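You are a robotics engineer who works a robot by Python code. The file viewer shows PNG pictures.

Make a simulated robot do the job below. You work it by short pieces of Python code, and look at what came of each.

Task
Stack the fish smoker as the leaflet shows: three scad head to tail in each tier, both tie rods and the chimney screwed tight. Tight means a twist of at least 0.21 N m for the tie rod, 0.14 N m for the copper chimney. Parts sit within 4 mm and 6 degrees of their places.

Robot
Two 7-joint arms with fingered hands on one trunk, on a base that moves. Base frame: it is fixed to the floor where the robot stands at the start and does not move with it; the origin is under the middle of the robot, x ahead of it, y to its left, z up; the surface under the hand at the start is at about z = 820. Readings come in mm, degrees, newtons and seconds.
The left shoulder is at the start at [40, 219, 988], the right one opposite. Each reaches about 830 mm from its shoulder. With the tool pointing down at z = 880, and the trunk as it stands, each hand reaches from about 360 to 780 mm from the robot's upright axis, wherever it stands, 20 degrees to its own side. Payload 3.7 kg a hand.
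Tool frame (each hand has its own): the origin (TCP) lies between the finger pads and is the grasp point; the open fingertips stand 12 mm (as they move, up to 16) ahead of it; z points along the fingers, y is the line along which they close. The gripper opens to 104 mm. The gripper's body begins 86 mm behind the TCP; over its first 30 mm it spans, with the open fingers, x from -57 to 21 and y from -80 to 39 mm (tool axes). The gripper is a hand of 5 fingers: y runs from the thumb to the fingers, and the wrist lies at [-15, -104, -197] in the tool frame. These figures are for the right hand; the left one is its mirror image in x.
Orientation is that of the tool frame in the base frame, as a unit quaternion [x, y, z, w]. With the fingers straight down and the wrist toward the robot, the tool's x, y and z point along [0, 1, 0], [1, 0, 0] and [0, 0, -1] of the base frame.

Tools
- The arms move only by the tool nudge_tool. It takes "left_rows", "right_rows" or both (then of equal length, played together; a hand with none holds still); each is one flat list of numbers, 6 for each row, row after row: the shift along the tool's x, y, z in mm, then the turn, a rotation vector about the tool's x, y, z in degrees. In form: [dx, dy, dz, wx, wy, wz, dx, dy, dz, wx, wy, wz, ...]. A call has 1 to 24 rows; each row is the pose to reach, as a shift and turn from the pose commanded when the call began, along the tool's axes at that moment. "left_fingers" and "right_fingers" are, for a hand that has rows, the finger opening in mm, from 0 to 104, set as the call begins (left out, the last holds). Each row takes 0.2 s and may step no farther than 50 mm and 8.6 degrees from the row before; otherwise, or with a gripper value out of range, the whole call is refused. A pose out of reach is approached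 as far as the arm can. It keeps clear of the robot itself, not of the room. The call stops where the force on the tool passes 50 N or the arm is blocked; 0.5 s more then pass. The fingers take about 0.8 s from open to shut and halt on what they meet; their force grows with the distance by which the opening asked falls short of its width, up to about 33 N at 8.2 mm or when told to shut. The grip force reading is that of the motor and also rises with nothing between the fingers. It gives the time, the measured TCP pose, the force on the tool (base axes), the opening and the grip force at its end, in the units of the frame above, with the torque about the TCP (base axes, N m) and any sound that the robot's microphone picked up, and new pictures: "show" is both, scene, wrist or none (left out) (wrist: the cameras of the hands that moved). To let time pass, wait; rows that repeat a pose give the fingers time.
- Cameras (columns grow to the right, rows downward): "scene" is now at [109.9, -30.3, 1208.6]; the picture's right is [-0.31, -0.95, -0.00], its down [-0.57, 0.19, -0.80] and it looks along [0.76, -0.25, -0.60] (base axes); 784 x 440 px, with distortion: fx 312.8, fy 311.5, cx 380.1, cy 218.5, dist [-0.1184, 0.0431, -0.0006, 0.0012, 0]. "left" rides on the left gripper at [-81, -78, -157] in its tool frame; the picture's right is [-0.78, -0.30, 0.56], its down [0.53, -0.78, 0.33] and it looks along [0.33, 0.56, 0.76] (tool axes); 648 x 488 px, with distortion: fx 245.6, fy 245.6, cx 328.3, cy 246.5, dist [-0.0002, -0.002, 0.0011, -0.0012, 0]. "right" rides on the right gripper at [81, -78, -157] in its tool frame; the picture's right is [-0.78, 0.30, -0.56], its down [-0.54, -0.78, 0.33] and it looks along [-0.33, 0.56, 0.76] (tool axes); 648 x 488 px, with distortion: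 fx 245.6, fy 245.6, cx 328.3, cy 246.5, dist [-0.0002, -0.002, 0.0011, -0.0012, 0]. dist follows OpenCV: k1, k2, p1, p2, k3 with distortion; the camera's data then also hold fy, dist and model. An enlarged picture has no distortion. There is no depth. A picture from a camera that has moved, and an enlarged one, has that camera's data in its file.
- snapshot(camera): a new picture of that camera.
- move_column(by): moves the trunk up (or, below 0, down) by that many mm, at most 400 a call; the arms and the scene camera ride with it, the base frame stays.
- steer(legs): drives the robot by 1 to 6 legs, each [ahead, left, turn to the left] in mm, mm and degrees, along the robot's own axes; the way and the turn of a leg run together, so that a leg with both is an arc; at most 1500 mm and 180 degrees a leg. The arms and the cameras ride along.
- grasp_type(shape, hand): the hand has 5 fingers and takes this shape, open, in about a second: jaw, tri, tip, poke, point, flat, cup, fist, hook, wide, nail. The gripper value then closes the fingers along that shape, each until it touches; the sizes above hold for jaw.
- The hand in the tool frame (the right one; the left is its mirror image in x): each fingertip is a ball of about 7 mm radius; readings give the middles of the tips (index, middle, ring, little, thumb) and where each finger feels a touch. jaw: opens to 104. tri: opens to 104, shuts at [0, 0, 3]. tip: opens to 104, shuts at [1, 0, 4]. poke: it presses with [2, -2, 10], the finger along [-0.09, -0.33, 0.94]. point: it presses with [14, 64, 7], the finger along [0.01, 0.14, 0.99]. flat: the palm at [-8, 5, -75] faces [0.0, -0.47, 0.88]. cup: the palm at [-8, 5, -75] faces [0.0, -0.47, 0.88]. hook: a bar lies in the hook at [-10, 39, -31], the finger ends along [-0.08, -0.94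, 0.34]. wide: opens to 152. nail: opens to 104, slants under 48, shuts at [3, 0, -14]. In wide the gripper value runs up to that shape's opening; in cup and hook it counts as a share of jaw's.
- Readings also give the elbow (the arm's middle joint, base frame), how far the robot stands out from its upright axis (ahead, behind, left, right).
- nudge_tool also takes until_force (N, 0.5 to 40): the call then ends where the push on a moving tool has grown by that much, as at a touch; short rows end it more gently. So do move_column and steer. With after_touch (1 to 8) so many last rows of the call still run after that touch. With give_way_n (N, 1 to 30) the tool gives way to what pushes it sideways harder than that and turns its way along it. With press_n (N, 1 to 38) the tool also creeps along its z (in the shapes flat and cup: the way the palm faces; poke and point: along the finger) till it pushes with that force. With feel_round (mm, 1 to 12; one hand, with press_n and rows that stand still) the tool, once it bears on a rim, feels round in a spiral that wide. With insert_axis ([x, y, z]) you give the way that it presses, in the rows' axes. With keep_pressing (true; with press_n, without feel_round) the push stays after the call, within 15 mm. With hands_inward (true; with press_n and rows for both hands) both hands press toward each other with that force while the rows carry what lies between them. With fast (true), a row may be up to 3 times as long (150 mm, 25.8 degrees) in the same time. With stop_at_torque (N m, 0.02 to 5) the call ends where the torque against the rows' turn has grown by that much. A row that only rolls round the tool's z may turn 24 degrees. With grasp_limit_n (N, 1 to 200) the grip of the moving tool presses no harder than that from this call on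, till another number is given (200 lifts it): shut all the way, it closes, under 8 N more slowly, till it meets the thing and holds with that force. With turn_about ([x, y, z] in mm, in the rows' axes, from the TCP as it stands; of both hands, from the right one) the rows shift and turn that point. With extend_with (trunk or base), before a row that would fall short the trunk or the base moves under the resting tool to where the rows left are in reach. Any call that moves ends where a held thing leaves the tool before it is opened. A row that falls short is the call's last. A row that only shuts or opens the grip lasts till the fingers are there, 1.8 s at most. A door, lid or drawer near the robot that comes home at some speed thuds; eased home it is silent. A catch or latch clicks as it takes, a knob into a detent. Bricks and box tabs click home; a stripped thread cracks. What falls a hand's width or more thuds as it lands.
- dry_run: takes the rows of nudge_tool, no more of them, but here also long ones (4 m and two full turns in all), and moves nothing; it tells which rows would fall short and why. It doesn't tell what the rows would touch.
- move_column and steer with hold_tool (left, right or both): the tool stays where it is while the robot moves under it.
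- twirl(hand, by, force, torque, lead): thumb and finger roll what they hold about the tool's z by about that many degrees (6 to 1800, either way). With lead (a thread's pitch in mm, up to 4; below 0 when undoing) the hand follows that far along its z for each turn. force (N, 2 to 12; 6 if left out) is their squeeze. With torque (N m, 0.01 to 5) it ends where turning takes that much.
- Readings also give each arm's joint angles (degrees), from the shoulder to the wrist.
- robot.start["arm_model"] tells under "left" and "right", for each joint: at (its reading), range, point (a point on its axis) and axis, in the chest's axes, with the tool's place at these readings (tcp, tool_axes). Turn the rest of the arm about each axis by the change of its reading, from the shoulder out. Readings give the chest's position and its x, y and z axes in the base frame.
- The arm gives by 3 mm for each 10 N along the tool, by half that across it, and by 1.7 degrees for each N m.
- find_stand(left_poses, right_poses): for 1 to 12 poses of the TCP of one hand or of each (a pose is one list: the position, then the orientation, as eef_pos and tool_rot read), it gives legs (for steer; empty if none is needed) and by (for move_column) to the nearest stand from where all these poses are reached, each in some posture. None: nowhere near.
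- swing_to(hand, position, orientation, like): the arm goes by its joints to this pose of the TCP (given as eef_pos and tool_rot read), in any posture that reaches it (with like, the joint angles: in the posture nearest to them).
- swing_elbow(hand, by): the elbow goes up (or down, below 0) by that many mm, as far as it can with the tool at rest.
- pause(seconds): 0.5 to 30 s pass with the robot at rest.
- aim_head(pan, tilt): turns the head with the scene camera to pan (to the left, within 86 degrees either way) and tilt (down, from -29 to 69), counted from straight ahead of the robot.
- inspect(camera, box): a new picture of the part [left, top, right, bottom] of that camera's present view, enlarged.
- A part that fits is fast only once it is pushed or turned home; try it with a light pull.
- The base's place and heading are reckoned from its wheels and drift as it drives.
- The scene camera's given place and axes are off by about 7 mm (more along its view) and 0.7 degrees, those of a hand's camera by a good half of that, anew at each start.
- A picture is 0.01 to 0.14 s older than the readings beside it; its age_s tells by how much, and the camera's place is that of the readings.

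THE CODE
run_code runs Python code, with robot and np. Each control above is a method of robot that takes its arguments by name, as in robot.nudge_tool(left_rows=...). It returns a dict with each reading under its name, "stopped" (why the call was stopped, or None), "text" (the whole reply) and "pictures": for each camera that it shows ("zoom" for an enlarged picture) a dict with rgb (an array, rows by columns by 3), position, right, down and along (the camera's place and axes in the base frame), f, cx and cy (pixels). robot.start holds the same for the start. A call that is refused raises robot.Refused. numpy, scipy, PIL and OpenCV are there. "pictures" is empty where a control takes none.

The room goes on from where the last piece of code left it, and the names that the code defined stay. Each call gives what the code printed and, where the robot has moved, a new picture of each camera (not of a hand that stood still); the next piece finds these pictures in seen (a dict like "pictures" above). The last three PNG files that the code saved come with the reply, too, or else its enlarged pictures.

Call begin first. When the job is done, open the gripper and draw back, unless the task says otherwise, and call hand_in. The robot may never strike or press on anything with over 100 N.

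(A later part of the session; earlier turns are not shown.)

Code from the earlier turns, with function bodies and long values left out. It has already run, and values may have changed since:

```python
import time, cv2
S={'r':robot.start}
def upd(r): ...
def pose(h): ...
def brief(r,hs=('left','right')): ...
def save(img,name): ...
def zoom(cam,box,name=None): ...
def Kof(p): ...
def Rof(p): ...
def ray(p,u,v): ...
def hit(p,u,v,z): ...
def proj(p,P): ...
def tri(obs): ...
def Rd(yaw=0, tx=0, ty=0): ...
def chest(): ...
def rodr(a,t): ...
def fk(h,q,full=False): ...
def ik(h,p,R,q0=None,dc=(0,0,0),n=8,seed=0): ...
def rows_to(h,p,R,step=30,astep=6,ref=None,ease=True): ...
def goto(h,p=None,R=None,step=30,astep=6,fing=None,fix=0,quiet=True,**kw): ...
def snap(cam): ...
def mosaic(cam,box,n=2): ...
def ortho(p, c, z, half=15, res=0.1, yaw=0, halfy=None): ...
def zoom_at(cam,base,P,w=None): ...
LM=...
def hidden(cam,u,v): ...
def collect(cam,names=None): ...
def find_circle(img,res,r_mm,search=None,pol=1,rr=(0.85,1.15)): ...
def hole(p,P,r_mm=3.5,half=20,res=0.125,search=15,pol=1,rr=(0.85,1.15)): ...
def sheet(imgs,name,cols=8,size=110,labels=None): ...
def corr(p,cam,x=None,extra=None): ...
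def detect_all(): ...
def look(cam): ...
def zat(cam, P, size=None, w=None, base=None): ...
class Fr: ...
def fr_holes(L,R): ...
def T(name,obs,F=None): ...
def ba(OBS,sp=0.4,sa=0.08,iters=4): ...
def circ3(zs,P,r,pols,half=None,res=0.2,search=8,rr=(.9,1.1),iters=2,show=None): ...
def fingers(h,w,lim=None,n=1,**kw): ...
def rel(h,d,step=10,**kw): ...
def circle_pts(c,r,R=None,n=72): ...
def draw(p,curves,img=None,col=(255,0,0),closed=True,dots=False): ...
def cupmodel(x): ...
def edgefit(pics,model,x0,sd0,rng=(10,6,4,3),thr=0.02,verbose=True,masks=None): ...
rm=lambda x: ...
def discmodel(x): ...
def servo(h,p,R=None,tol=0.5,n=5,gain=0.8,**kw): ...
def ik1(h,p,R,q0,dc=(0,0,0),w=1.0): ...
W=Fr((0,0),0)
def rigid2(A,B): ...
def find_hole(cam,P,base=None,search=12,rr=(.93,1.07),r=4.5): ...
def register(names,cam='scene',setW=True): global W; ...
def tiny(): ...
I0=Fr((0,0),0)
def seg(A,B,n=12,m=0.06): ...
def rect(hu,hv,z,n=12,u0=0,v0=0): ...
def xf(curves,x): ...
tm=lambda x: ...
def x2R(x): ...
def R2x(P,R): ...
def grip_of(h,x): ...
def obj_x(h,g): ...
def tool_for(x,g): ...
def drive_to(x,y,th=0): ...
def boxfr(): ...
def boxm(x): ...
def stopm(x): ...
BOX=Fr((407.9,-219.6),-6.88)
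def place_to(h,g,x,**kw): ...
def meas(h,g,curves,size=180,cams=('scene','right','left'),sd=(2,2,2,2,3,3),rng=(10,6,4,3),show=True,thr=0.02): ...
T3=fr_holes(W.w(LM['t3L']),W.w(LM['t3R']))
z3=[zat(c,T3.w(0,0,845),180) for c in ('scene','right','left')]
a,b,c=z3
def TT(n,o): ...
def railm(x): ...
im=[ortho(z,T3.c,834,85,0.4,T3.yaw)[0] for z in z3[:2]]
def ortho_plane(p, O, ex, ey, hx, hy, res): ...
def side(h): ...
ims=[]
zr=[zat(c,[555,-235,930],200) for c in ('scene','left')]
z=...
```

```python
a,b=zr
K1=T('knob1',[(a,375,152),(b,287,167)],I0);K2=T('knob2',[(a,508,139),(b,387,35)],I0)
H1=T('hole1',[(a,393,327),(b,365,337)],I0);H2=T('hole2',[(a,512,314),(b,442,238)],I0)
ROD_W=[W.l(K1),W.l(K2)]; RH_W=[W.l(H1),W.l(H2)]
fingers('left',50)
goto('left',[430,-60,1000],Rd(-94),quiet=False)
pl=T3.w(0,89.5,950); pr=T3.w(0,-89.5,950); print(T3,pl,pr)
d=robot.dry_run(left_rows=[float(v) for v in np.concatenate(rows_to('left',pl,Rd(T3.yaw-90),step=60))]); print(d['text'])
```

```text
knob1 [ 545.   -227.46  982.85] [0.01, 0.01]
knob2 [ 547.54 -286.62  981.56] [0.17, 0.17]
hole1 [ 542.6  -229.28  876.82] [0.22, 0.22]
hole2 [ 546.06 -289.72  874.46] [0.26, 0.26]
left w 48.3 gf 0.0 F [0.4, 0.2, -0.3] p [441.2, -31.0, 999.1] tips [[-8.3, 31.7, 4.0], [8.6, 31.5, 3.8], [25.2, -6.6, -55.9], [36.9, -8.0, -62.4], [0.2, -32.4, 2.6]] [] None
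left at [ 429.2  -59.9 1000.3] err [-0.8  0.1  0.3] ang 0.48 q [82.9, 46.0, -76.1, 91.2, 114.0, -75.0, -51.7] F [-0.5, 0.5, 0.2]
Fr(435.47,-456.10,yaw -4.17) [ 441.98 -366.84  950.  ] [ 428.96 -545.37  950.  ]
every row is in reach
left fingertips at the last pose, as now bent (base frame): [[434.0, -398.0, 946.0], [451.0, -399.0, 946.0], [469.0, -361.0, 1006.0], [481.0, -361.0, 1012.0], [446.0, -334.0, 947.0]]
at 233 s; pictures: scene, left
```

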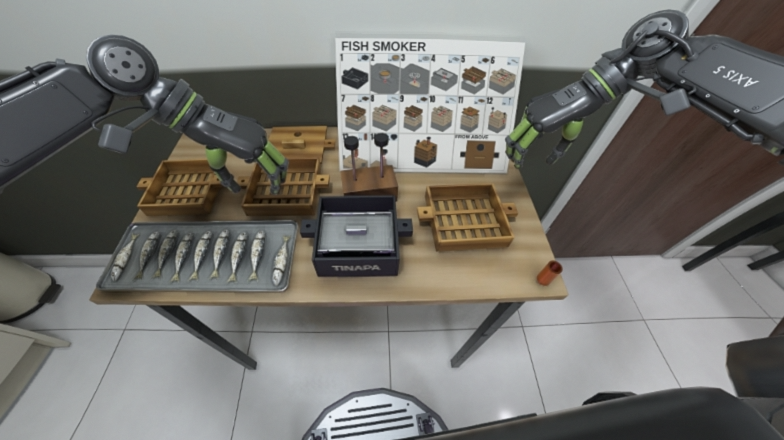

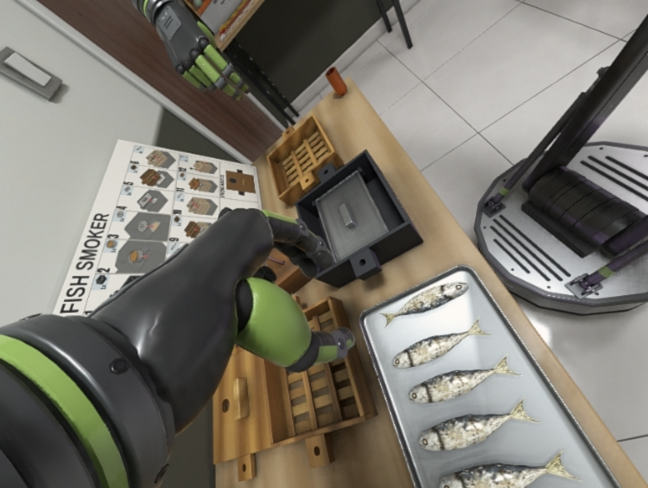

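```python
def goto2(pl,Rl,pr,Rr,step=25,astep=5,fl=None,fr=None,quiet=True,**kw):
    tg={'left':(pl,Rl),'right':(pr,Rr)}
    for h in tg:
        p0,Rc=pose(h); tg[h]=(p0 if tg[h][0] is None else np.array(tg[h][0],float),Rc if tg[h][1] is None else tg[h][1])
    for it in range(12):
        D={};n=1
        for h,(p,R) in tg.items():
            p0,Rc=pose(h); d=Rc.inv().apply(p-p0); w=(Rc.inv()*R).as_rotvec(degrees=True); D[h]=np.r_[d,w]
            n=max(n,int(np.ceil(max(np.linalg.norm(d)/step,np.linalg.norm(w)/astep))))
        if n>=3:
            n+=2; v=np.ones(n); v[0]=v[-1]=.35; v[1]=v[-2]=.75; s=np.cumsum(v)/v.sum()
        else: s=np.arange(1,n+1)/n
        last=n<=24; s=s[:24]
        a={h+'_rows':[float(x) for k in s for x in D[h]*k] for h in D}
        if it==0:
            if fl is not None: a['left_fingers']=float(fl)
            if fr is not None: a['right_fingers']=float(fr)
        r=upd(robot.nudge_tool(**a,**kw))
        if r['stopped']: print('STOP',r['stopped']); break
        if last: break
    if not quiet or r['stopped']:
        for h,(p,R) in tg.items():
            p1,R1=pose(h); print(h,'at',p1,'err',p1-p,'ang %.2f'%np.degrees((R1.inv()*R).magnitude()),'F',r[h+'_wrist_force'],'w',r[h+'_gripper_width'],r[h+'_finger_force'])
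    return r
def rel2(d,dr=None,step=8,**kw):
    return goto2(pose('left')[0]+np.array(d,float),None,pose('right')[0]+np.array(d if dr is None else dr,float),None,step=step,**kw)
def over_tier(F,z,**kw):
    return goto2(F.w(0,89.5,z),Rd(F.yaw-90),F.w(0,-89.5,z),Rd(F.yaw+90),**kw)
goto('left',[410,-300,960],Rd(-94))
over_tier(T3,930,quiet=False)
over_tier(T3,885,step=10,quiet=False,until_force=4)
def tier_holes(F,z,cams=('scene','left','right'),search=8,verbose=True):
    out={};ims=[]
    bs={c:look(c) for c in cams}
    for nm,sv in (('L',1),('R',-1)):
        P=F.w(0,sv*91.8,z[0] if np.ndim(z) and sv>0 else (z[1] if np.ndim(z) else z)); obs=[];each=[]
        for c in cams:
            X,s,v,ob=find_hole(c,P,bs[c],search=search)
            if v is not None: ims.append(v)
            if s>0.75: obs.append(ob); each.append((c,np.round(X-P,1)[:2].tolist()))
        out[nm]=(obs,each,P)
        if verbose: print(nm,each, tri(obs) if len(obs)>1 else '')
    return out,ims
o,ims=tier_holes(T3,863.2); sheet(ims,'a.png',6,120)
save(zat('scene',T3.w(0,0,870),220)['rgb'],'b.png')
```

```text
left at [ 442.5 -367.1  930.5] err [ 0.52 -0.26  0.5 ] ang 0.18 F [0.0, 0.1, -0.9] w 48.5 0.1
right at [ 428.7 -543.5  930. ] err [-0.26  1.87  0.  ] ang 0.33 F [0.5, -0.2, -0.4] w 49.0 0.0
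left at [ 441.6 -367.   884.7] err [-0.38 -0.16 -0.3 ] ang 0.32 F [0.2, 0.3, -0.5] w 48.5 0.1
right at [ 427.  -545.1  885.5] err [-1.96  0.27  0.5 ] ang 0.42 F [0.5, 0.2, -1.0] w 49.0 0.1
L [('scene', [0.5, -0.2]), ('left', [1.0, -0.2])] (array([ 443.65, -365.22,  861.95]), [0.07, 0.07])
R [('scene', [0.2, -0.0]), ('right', [-0.5, -0.5])] (array([ 428.87, -547.89,  862.82]), [0.31, 0.31])
at 241 s; pictures: scene, right, left, a.png, b.png
```

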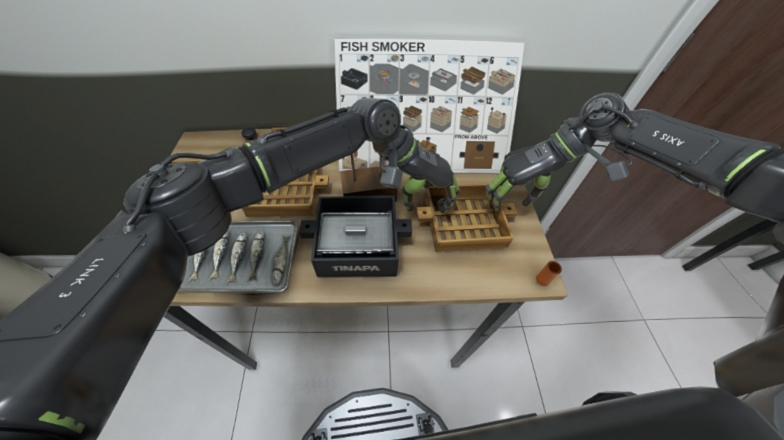

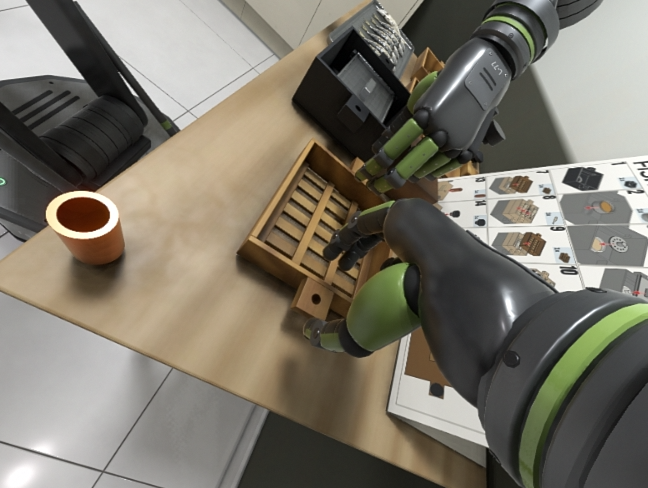

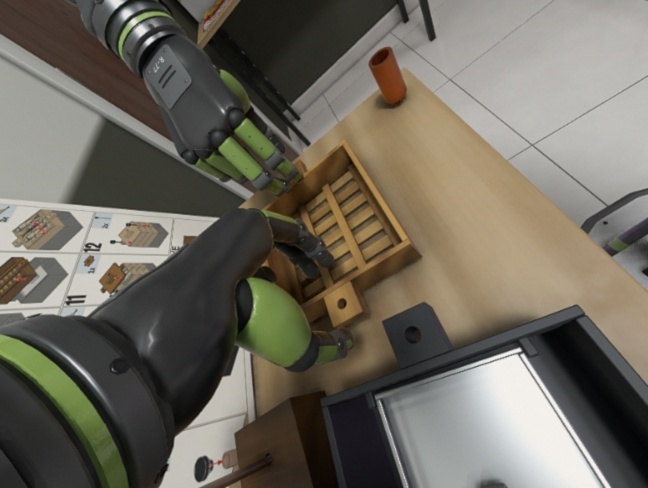

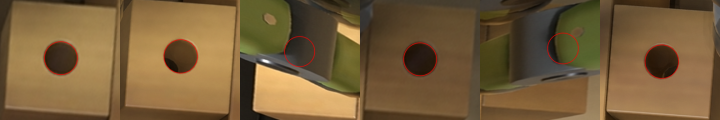

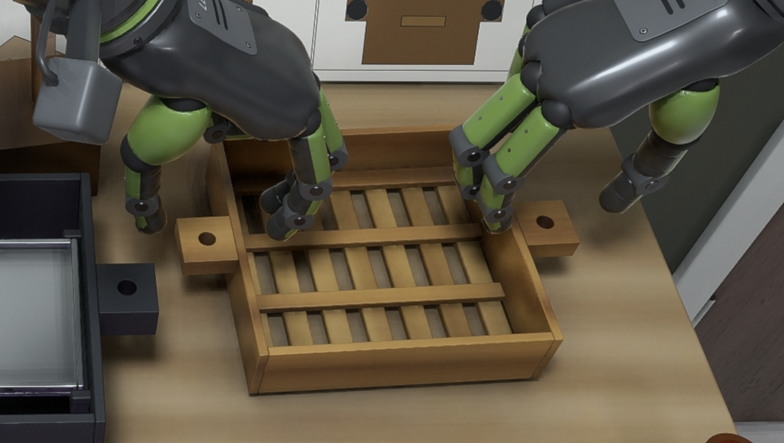

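```python
T3=Fr((435.8,-456.3),-4.25)
over_tier(T3,860.3,step=5,quiet=False,until_force=4)
def fingers2(w,lim=None):
    a=dict(left_rows=[0.]*6,right_rows=[0.]*6,left_fingers=float(w),right_fingers=float(w))
    if lim: a['grasp_limit_n']=lim
    r=upd(robot.nudge_tool(**a))
    for h in ('left','right'): print(h,'w',r[h+'_gripper_width'],'gf',r[h+'_finger_force'],'F',r[h+'_wrist_force'],'p',r[h+'_eef_pos'],r.get(h+'_touch'))
    return r
fingers2(0,16)
rel2([0,0,15],step=3,quiet=False)
r=upd(robot.pause(seconds=0.6)); print(r['left_mean force'],r['right_mean force'],r.get('left_touch'),r.get('right_touch'))
o,ims=tier_holes(T3,878); sheet(ims,'a.png',6,120)
save(zat('scene',T3.w(0,0,870),220)['rgb'],'b.png')
```

```text
left at [ 442.6 -365.9  859.7] err [ 0.17  1.15 -0.6 ] ang 0.38 F [-0.3, 0.3, -0.1] w 48.5 0.2
right at [ 430.1 -543.2  861.1] err [0.93 2.35 0.8 ] ang 0.35 F [-0.3, -0.4, 0.3] w 49.0 0.1
left w 30.1 gf 16.2 F [-0.6, -0.6, 0.0] p [442.4, -365.8, 859.2] [[-7.7, 17.6, 3.6], [9.1, 18.0, 4.3], None, None, [0.5, -15.5, 2.6]]
right w 27.9 gf 16.0 F [-0.2, -0.4, 0.0] p [430.0, -543.2, 860.8] [[8.0, 15.5, 4.0], [-7.2, 16.0, 4.0], None, None, [0.3, -18.1, 3.3]]
left at [ 443.3 -368.3  874.2] err [ 0.9 -2.5  0. ] ang 0.00 F [-0.2, 0.3, -1.2] w 29.9 16.0
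right at [ 430.7 -544.5  875.5] err [ 0.7 -1.3 -0.3] ang 0.00 F [0.3, -0.9, -0.7] w 27.9 16.2
[-0.31, 0.52, -0.63] [0.12, 0.06, -0.52] [[-7.7, 17.7, 3.8], [9.1, 17.1, 2.9], None, None, [-0.5, -15.8, 3.2]] [[7.8, 14.8, 4.5], [-8.6, 15.3, 3.7], None, None, [0.1, -19.2, 2.2]]
L [('scene', [1.6, -0.7]), ('left', [2.5, -2.9])] (array([ 443.09, -365.45,  880.53]), [0.93, 0.93])
R [('scene', [1.5, -0.7]), ('right', [0.6, 0.7])] (array([ 429.19, -547.62,  879.25]), [0.27, 0.27])
at 247 s; pictures: scene, right, left, a.png, b.png
```

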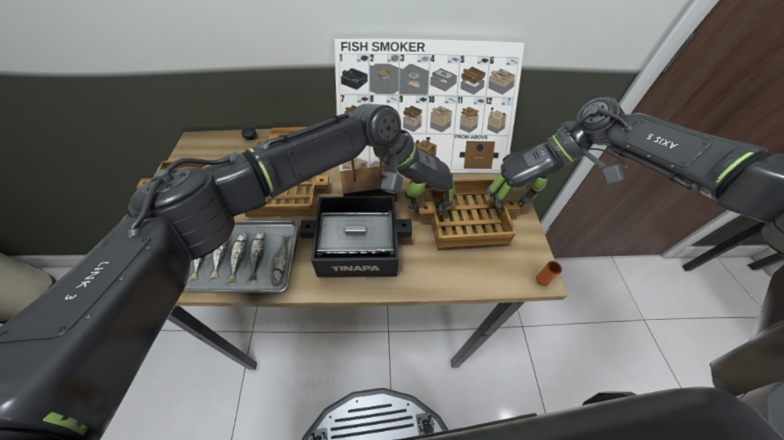

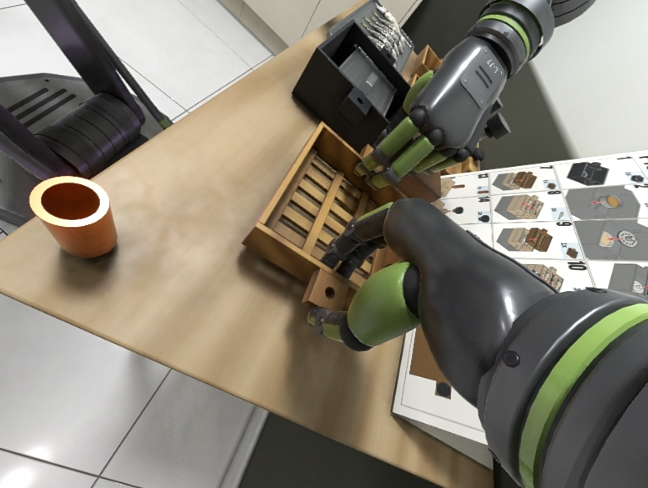

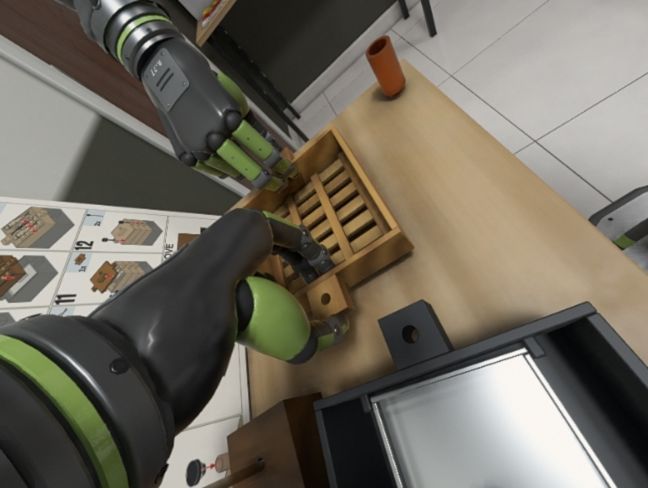

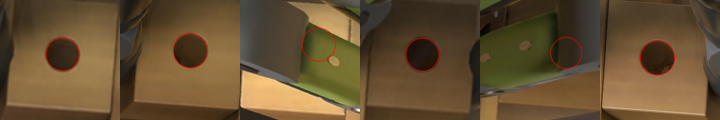

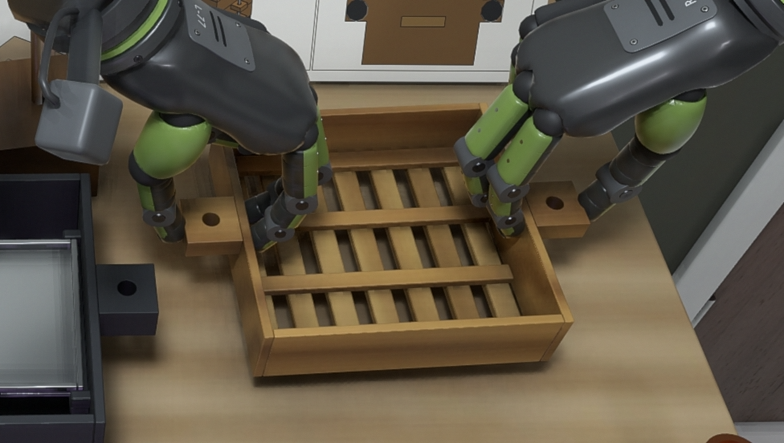

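```python
tier=rect(74.8,77,0,20)+rect(70.3,72.5,0,20)+[circle_pts((0,s*91.8,0),4.55,n=24) for s in (1,-1)]+[seg((su*15,sv*78,0),(su*15,sv*107,0),6) for su in (1,-1) for sv in (1,-1)]
def meas_tier(x0,cams=('scene','left','right'),size=230,sd=(2,2,2,1,1.5,2),rng=(8,5,3),model=None,show=True):
    model=model or tier
    zs=[]
    for c in cams:
        if c=='scene': zs.append(zat(c,x0[:3],size*.75))
        else: zs.append(zat(c,np.array(x0[:3])+x2R(x0).apply([-15,(60 if c=='left' else -60),0]),140))
    x=edgefit(zs,lambda x:xf(model,x),x0,sd,rng=rng)
    print(' in box',BOX.l(x[:3]),'dyaw %.2f'%(x[3]-BOX.yaw),'tilt',x[4:6])
    if show: save(np.hstack([cv2.resize(draw(z,xf(model,x),closed=False),None,fx=300/z['rgb'].shape[0],fy=300/z['rgb'].shape[0],interpolation=cv2.INTER_AREA) for z in zs]),'a.png')
    return x,zs
def grips(x): return {h:grip_of(h,x) for h in ('left','right')}
def carry(G2,x,**kw):
    (pl,Rl),(pr,Rr)=tool_for(x,G2['left']),tool_for(x,G2['right']); return goto2(pl,Rl,pr,Rr,**kw)
def est2(G2): return (obj_x('left',G2['left'])+obj_x('right',G2['right']))/2
x,zs=meas_tier([436.1,-456.5,879,-4.35,0,0]); G2=grips(x)
carry(G2,[*x[:2],960,x[3],0,0],step=15)
carry(G2,[*BOX.w(0,0,960),BOX.yaw,0,0],step=20,quiet=False)
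carry(G2,[*BOX.w(0,0,940),BOX.yaw,0,0],step=5,until_force=3,quiet=False)
x,zs=meas_tier(est2(G2)); G2=grips(x)
for n in ('boxL','boxR'):
    for c in ('scene','left','right'):
        X,s,v,ob=find_hole(c,W.w(LM[n]),search=6)
        if s>.75: print(n,c,BOX.l(X))
```

```text
fit [ 436.35 -456.34  879.1    -4.19    0.22   -0.2 ] inl 265/696
 in box [  56.6  -231.63  879.1 ] dyaw 2.69 tilt [ 0.22 -0.2 ]
left at [ 417.6 -128.4  955.3] err [-1.46  3.5   0.54] ang 0.28 F [-0.1, -1.4, -0.8] w 29.8 16.0
right at [ 398.9 -306.   957.4] err [0.69 1.31 0.66] ang 0.33 F [0.1, 1.2, -0.7] w 26.4 15.8
STOP stopped in row 7 (left hand): the force on the tool changed by as much as was asked; the commanded pose now lies on the row's line, as far along as the tool got
left at [ 419.9 -132.9  934.2] err [ 0.84 -1.   -0.56] ang 0.31 F [0.9, 1.7, -0.2] w 29.0 15.5
right at [ 399.5 -309.7  936.5] err [ 1.29 -2.39 -0.24] ang 0.25 F [-0.5, -1.8, 0.1] w 26.4 15.5
fit [ 408.83 -221.91  939.28   -7.16   -0.1    -0.19] inl 271/696
 in box [  1.2   -2.18 939.28] dyaw -0.28 tilt [-0.1  -0.19]
boxL scene [  0.43  91.73 891.59]
boxL left [  1.13  92.32 891.59]
boxR scene [  0.38 -91.95 891.44]
at 255 s; pictures: scene, right, left, a.png
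```

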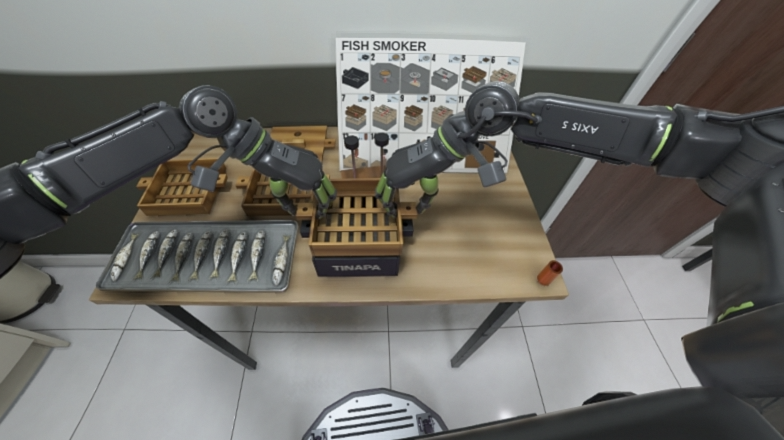

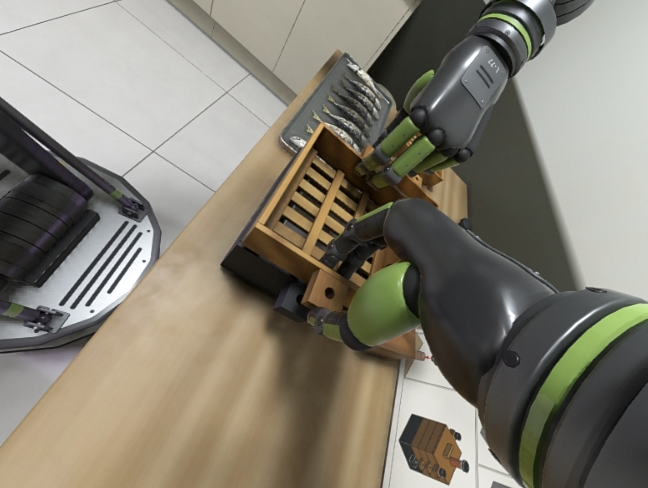

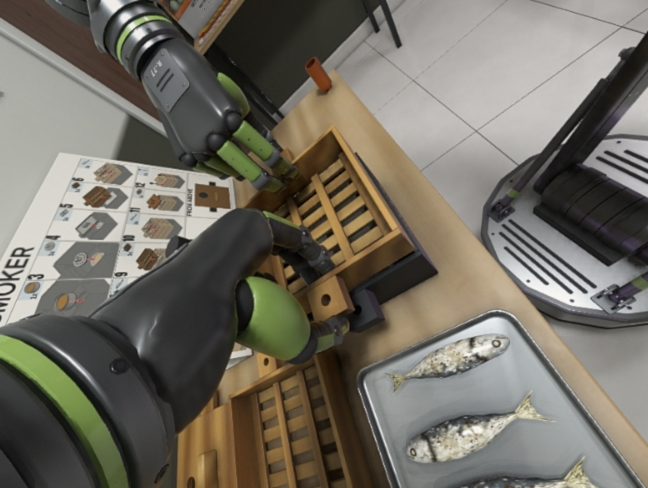

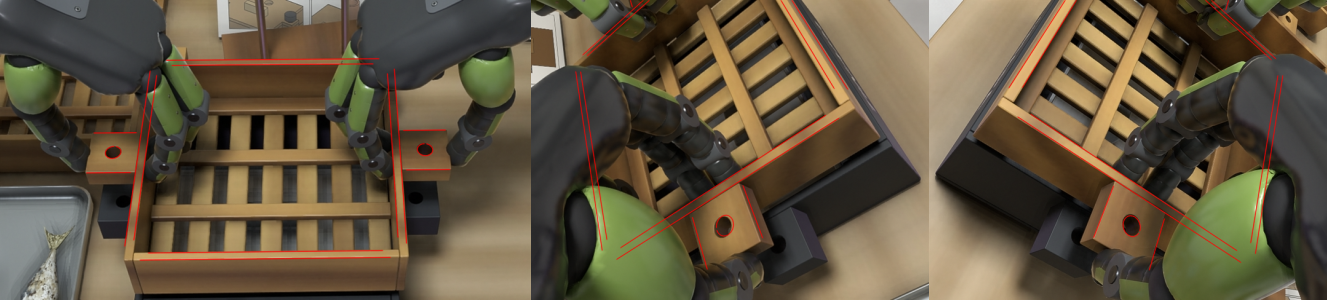

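```python
BOX=Fr(BOX.w(0.5,0,0),-6.88)
carry(G2,[*BOX.w(0,0,936),BOX.yaw,0,0],step=5,quiet=False)
x,zs=meas_tier(est2(G2)); G2=grips(x)
o,ims=tier_holes(BOX,x[2])
```

```text
left at [ 417.8 -131.3  931.2] err [-1.23 -0.71  0.12] ang 0.33 F [0.2, 3.7, -1.4] w 29.0 15.9
right at [ 399.2 -306.6  933.2] err [-0.29  0.89  0.14] ang 0.40 F [-1.5, -3.2, 0.5] w 26.4 15.4
fit [ 409.61 -220.39  935.8    -6.52    0.55   -0.27] inl 306/696
 in box [  1.29  -0.58 935.8 ] dyaw 0.36 tilt [ 0.55 -0.27]
L [('scene', [1.6, -0.6]), ('left', [-0.2, -0.5])] (array([ 419.55, -129.09,  936.57]), [0.67, 0.67])
R [('scene', [1.3, -0.9]), ('right', [1.0, -1.1])] (array([ 398.77, -311.73,  935.54]), [0.14, 0.14])
at 256 s; pictures: scene, right, a.png
```

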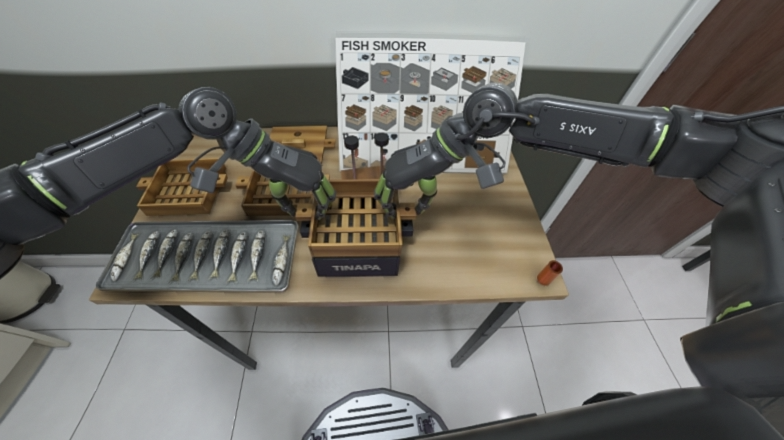

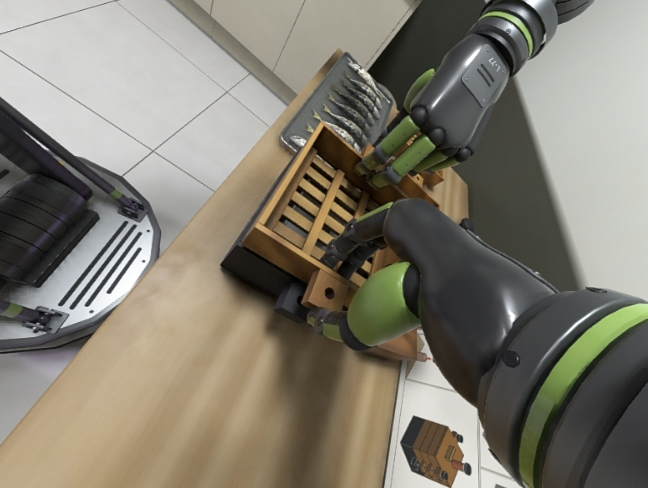

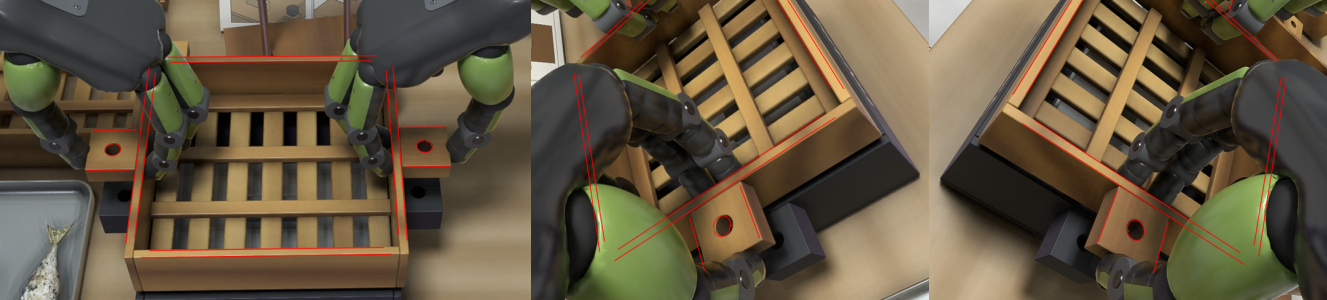

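```python
rel2([-0.7,1.5,-1],[-1.1,0.0,-1],quiet=False)
r=rel2([0,0,-9],step=1.2,until_force=4,quiet=False)
r=upd(robot.pause(seconds=0.6)); print(r['left_mean force'],r['right_mean force'])
x,zs=meas_tier(est2(G2))
o,ims=tier_holes(BOX,x[2])
```

```text
left at [ 417.8 -131.7  932. ] err [ 0.7 -1.9  1.8] ang 0.00 F [0.1, 1.9, -1.2] w 29.0 16.1
right at [ 397.  -306.2  930.8] err [-1.1  0.4 -1.4] ang 0.16 F [0.2, -1.7, -0.6] w 26.4 15.9
STOP stopped in row 10 (left hand): the force on the tool changed by as much as was asked; the commanded pose now lies on the row's line, as far along as the tool got
left at [ 417.4 -130.3  924.2] err [-0.4  1.4  1.2] ang 0.16 F [0.1, 0.9, 0.7] w 28.9 15.6
right at [ 396.7 -306.6  925.6] err [-0.3 -0.4  3.8] ang 0.34 F [-0.6, -1.2, 0.7] w 26.4 16.1
[0.35, 0.88, 0.68] [-0.26, -0.56, 1.12]
fit [ 406.91 -218.74  929.49   -7.     -0.09    0.49] inl 278/696
 in box [ -1.59   0.73 929.49] dyaw -0.12 tilt [-0.09  0.49]
L [('scene', [-1.4, 0.5]), ('left', [-1.9, 0.8])] (array([ 417.85, -127.94,  929.33]), [0.25, 0.25])
R [('scene', [-1.5, 1.0]), ('right', [-2.2, 2.4])] (array([ 394.03, -309.35,  931.72]), [0.12, 0.12])
at 260 s; pictures: scene, right, left, a.png
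```

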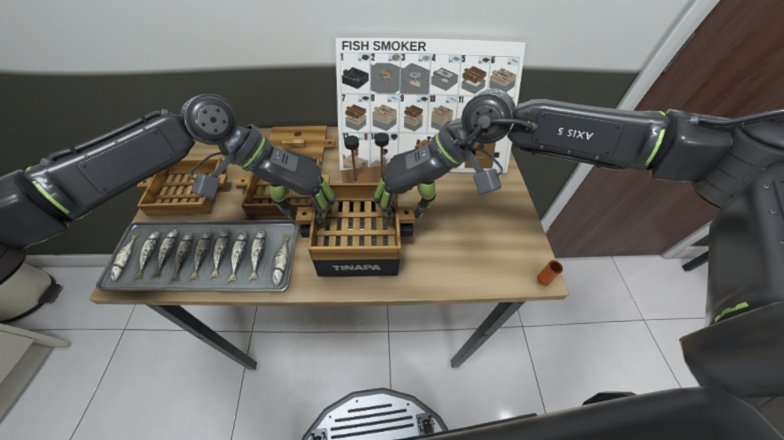

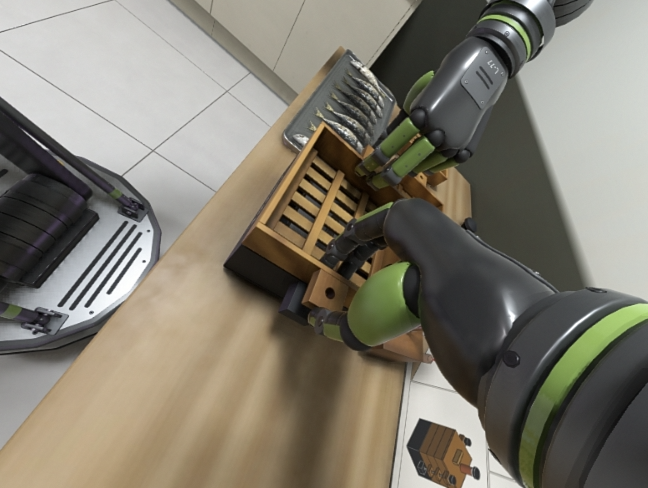

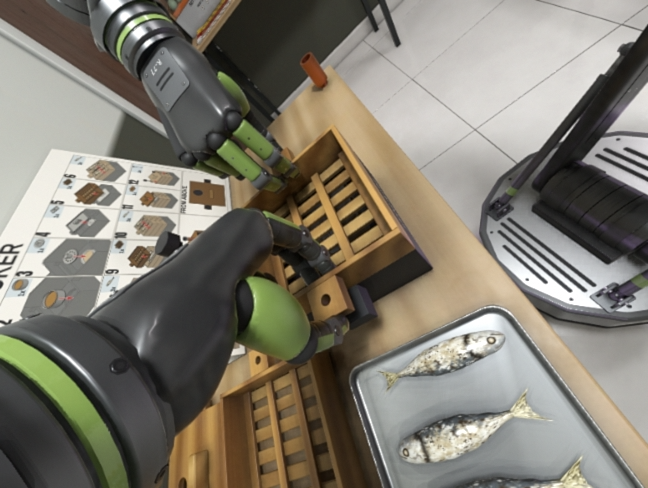

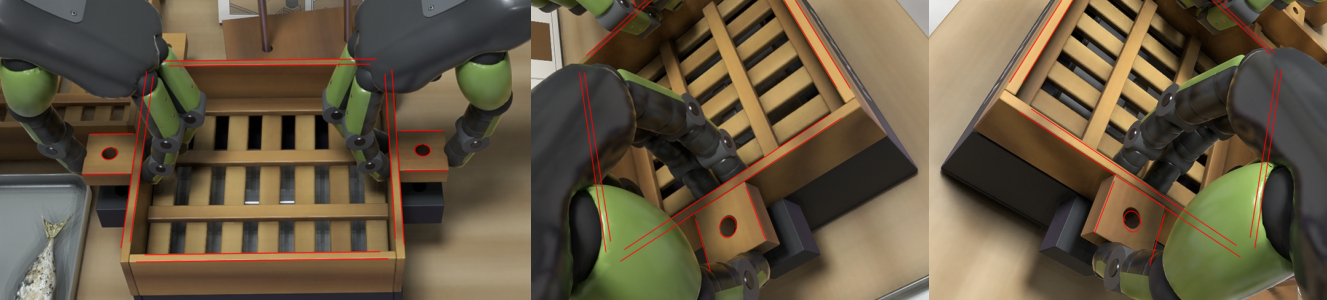

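```python
z1=zat('left',BOX.w(-70,70,893),50); z2=zat('right',BOX.w(-70,-70,893),50); z3_=zat('scene',BOX.w(-75,0,895),50)
save(np.hstack([cv2.resize(z1['rgb'],(486,366)),cv2.resize(z2['rgb'],(486,366))]),'a.png'); save(z3_['rgb'],'b.png')
```

```text
at 260 s; pictures: a.png, b.png
```

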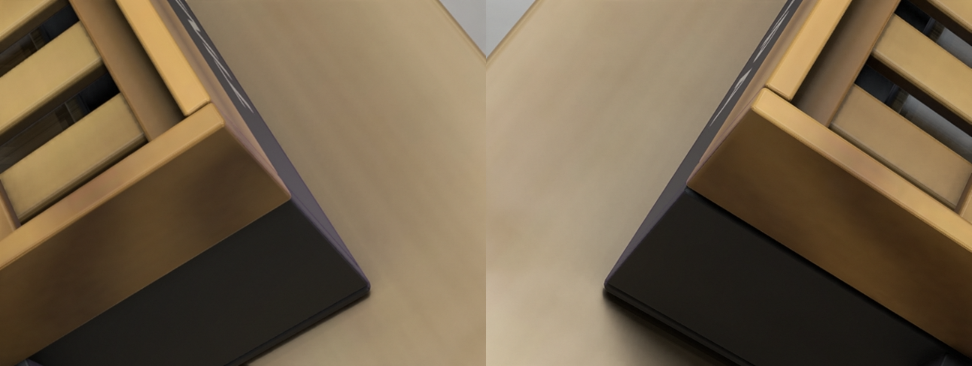

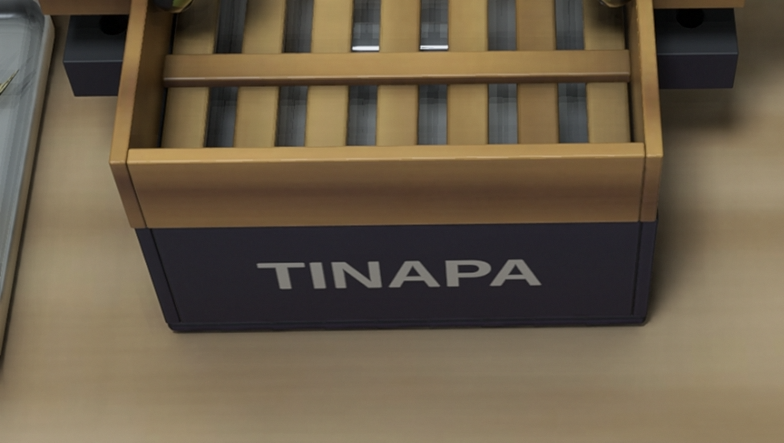

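```python
def rows2(dl,dr,n=1):
    a={}
    for h,d in (('left',dl),('right',dr)):
        R=pose(h)[1]; v=R.inv().apply(np.array(d,float)); a[h+'_rows']=[float(x) for k in range(1,n+1) for x in np.r_[v*k/n,0,0,0]]
    return a
r=upd(robot.nudge_tool(**rows2([1.1,-0.8,0],[1.2,-1.2,-0.5],3)))
r=upd(robot.pause(seconds=0.6)); print(r['left_mean force'],r['right_mean force'])
o,ims=tier_holes(BOX,929.5)
tiny()
```

```text
[-0.36, -0.12, -0.56] [0.23, 1.06, 2.48]
L [('scene', [0.0, 0.1]), ('left', [1.1, -1.2])] (array([ 419.33, -128.8 ,  930.54]), [0.61, 0.61])
R [('scene', [-0.4, 0.4]), ('right', [-1.5, 0.7])] (array([ 395.95, -310.22,  930.23]), [0.41, 0.41])
at 261 s; pictures: scene
```

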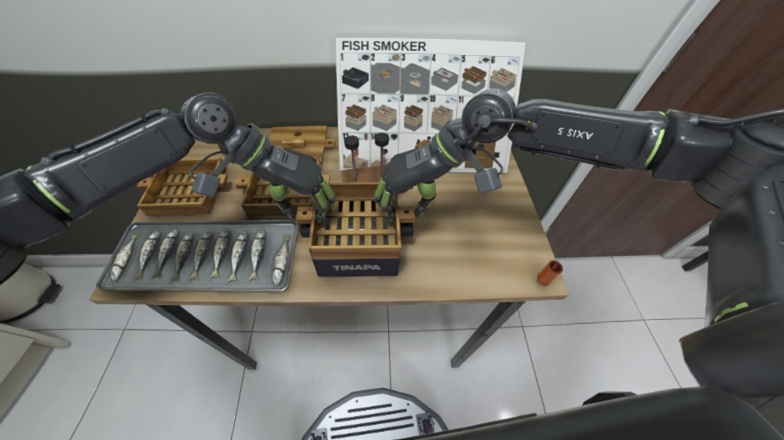

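```python
fingers2(50)
rel2([0,0,25],step=6)
goto2(BOX.w(10,190,1020),Rd(-97),BOX.w(10,-190,1020),Rd(83),step=25)
upd(robot.pause(seconds=0.5))
def stack_check(zs_,cams=('scene','left','right'),F=None,search=5):
    F=F or BOX; ims=[]; bs={c:look(c) for c in cams}; res={}
    for nm,sv in (('L',1),('R',-1)):
        pics={c:zat(c,F.w(0,sv*91.8,(max(zs_)+min(zs_))/2),(max(zs_)-min(zs_))*.8+40,base=bs[c]) for c in cams}
        for z in zs_:
            P=F.w(0,sv*91.8,z); obs=[];each=[]
            for c in cams:
                if pics[c] is None: continue
                X,r_,s,v,uv=hole(pics[c],P,4.5,half=search+8.5,search=search,rr=(.93,1.07))
                if s>0.75: obs.append((pics[c],*uv)); each.append((c,np.round(F.l(X)-F.l(P),1)[:2].tolist())); ims.append(v)
            t=''
            if len(obs)>1: X,e=tri(obs); t='tri %s %s'%(F.l(X),e)
            print(nm,z,each,t)
    return ims
ims=stack_check([891.5,929.7]); sheet(ims,'a.png',10,80)
zf=zat('scene',[410,110,830],260); save(zf['rgb'],'b.png')
```

```text
left w 50.4 gf 0.1 F [0.1, 0.1, 1.0] p [419.6, -131.2, 924.5] None
right w 50.0 gf 0.1 F [-0.2, -1.0, -0.2] p [398.9, -307.6, 925.3] None
L 891.5 [('scene', [-0.1, -0.2])] 
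L 929.7 [('scene', [-0.6, -0.0]), ('left', [-0.3, 1.3]), ('right', [-1.7, -1.8])] tri [ -0.37  92.14 928.57] [0.57, 0.46, 0.94]
R 891.5 [('scene', [-0.2, -0.3])] 
R 929.7 [('scene', [-0.5, 0.4]), ('left', [-0.1, 2.6]), ('right', [-1.4, -0.2])] tri [ -0.21 -91.19 928.58] [0.52, 0.54, 0.84]
at 267 s; pictures: scene, right, left, a.png, b.png
```

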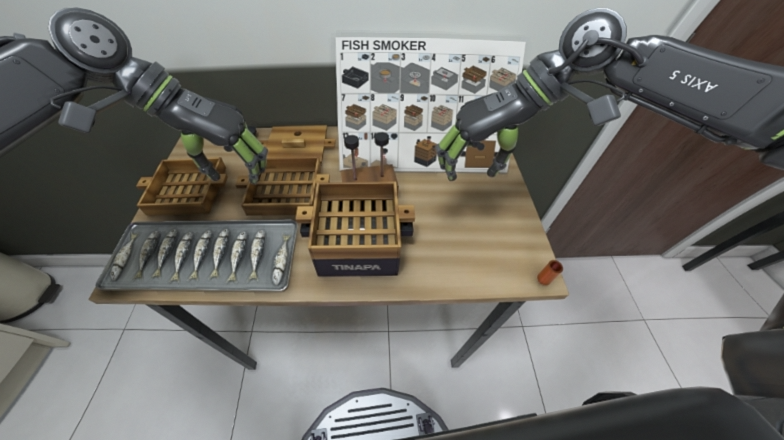

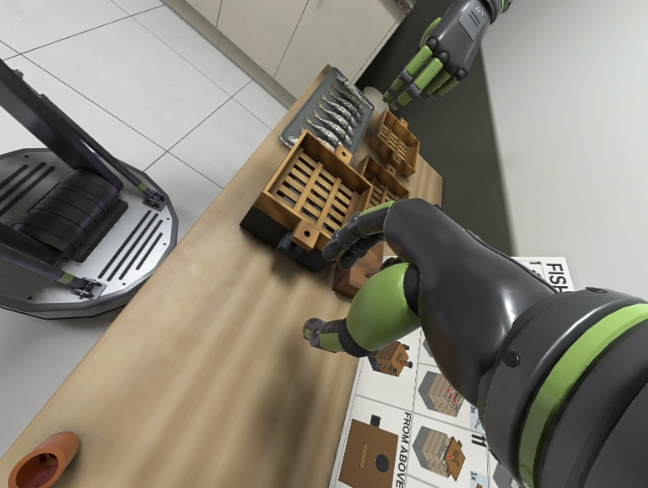

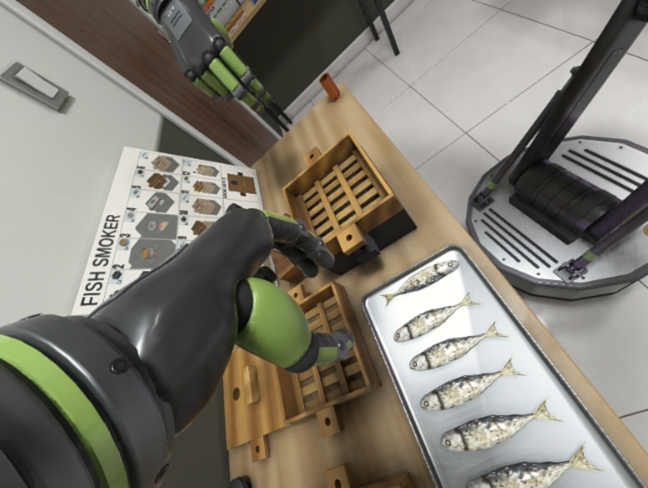

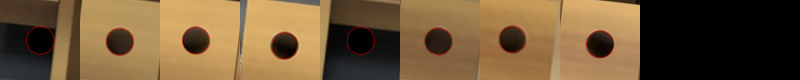

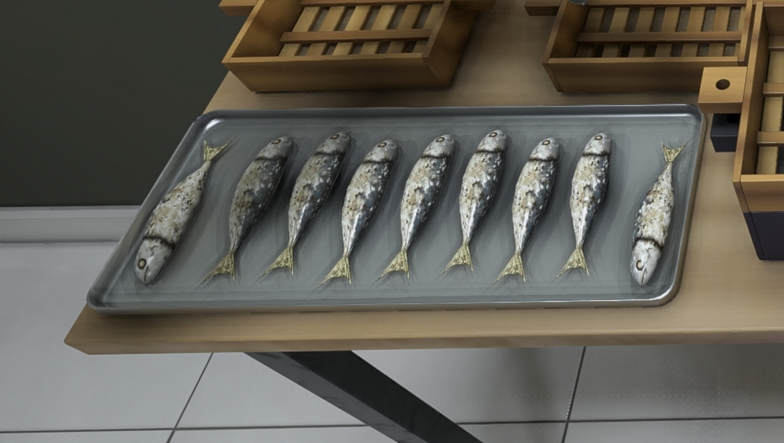

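```python
goto('left',[480,-30,1000],Rd(-97)); upd(robot.pause(seconds=0.5))
print(look('left')['position'])
zl=zat('left',[395,15,830],190); zs_=zat('scene',[395,15,830],150)
def grid(im,c,half,res,yaw=0,halfy=None,stepmm=10):
    im=im.copy(); hy=halfy or half
    for k in range(-int(half//stepmm),int(half//stepmm)+1):
        y=int((half-k*stepmm)/res); cv2.line(im,(0,y),(8 if k%5 else 20,y),(255,0,0),1)
    for k in range(-int(hy//stepmm),int(hy//stepmm)+1):
        x=int((hy-k*stepmm)/res); cv2.line(im,(x,0),(x,8 if k%5 else 20),(255,0,0),1)
    return im
save(grid(ortho(zl,[395,15],832,90,0.3,-7,110)[0],None,90,.3,halfy=110),'a.png')
save(grid(ortho(zs_,[395,15],832,90,0.3,-7,110)[0],None,90,.3,halfy=110),'b.png')
```

```text
left at [482.6 -32.2 999. ] err [ 2.6 -2.2 -1. ] ang 0.35 q [84.5, 39.9, -76.1, 72.7, 116.3, -82.4, -64.8] F [-0.3, 0.2, 0.1]
[ 406.15   54.31 1160.82]
at 268 s; pictures: scene, left, a.png, b.png
```

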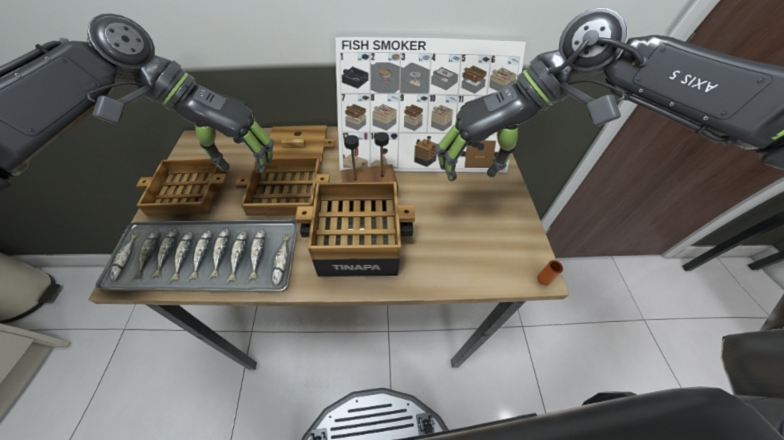

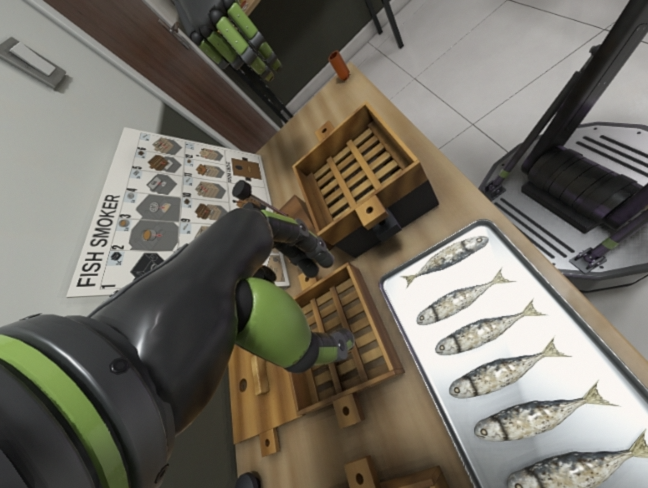

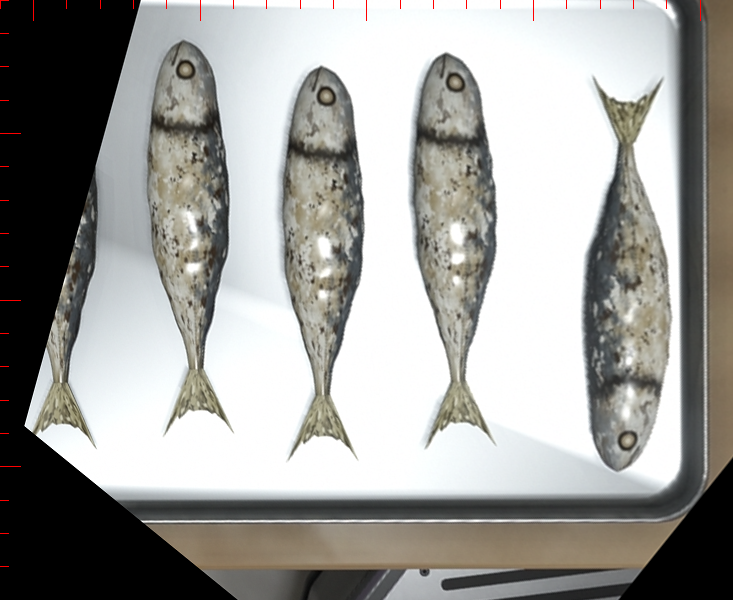

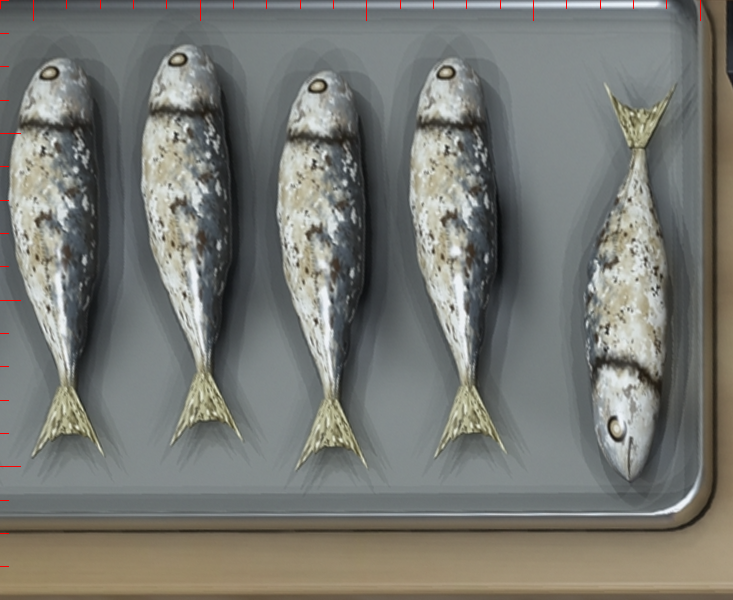

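```python
goto('right',[480,-430,990],Rd(62)); upd(robot.pause(seconds=0.5))
b=look('right'); save(b['rgb'],'a.png')
```

```text
at 270 s; pictures: scene, right, a.png
```

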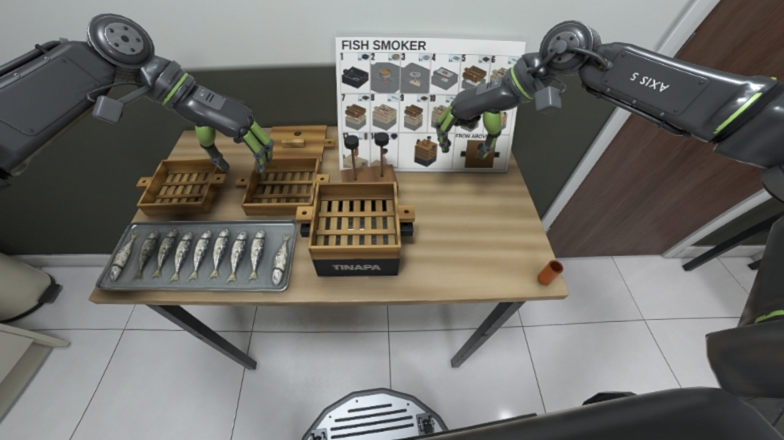

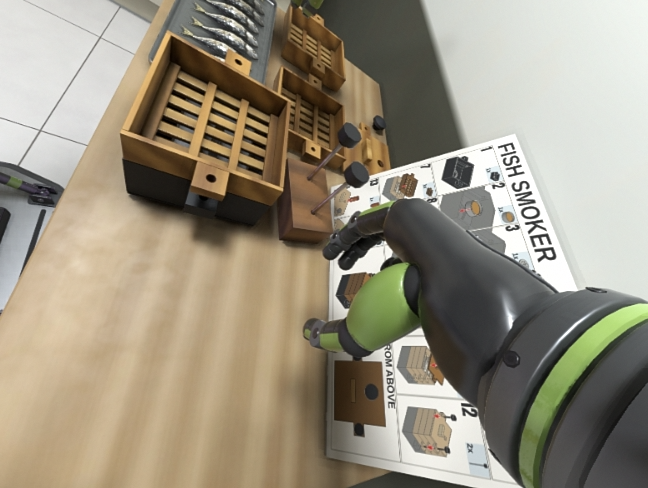

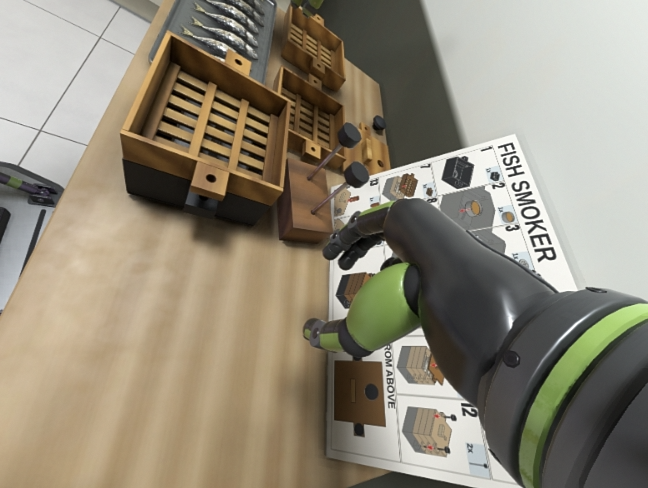

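```python
goto('right',[470,-560,1000],Rd(62)); upd(robot.pause(seconds=0.5))
sc=look('scene')
TL=tri([(sc,335,37),(b,514,134)]); print(TL)
BLc=tri([(sc,339,173),(b,331,187)]); print(BLc)
BRc=tri([(sc,509,172),(b,326,457)]); print(BRc)
ex=BRc[0]-BLc[0]; Lw=np.linalg.norm(ex); ex/=Lw; ey=BLc[0]-TL[0]; ey-=ex*(ey@ex); Lh=np.linalg.norm(ey); ey/=Lh; print(Lw,Lh,ex,ey)
nrm=np.cross(ex,ey)
def onleaf(p,u,v):
    o,d=ray(p,u,v); return o+d*((TL[0]-o)@nrm)/(d@nrm)
C8=onleaf(sc,384,116); C10=onleaf(sc,442,116)
z=zat('right',C8,60); save(ortho_plane(z,C8,ex,ey,38,38,0.09),'a.png')
```

```text
right at [ 468.  -558.4  997.8] err [-2.   1.6 -2.2] ang 0.36 q [91.5, 66.6, -88.3, 79.4, -60.7, 69.3, 126.2] F [0.8, 0.4, -0.4]
(array([ 772.42, -216.27, 1087.01]), [0.35, 0.35])
(array([ 627.04, -192.56,  821.93]), [3.17, 3.17])
(array([ 563.03, -609.64,  832.86]), [2.41, 2.41])
422.1096065826576 303.1446954681824 [-0.15 -0.99  0.03] [-0.48  0.05 -0.87]
at 273 s; pictures: scene, right, a.png
```

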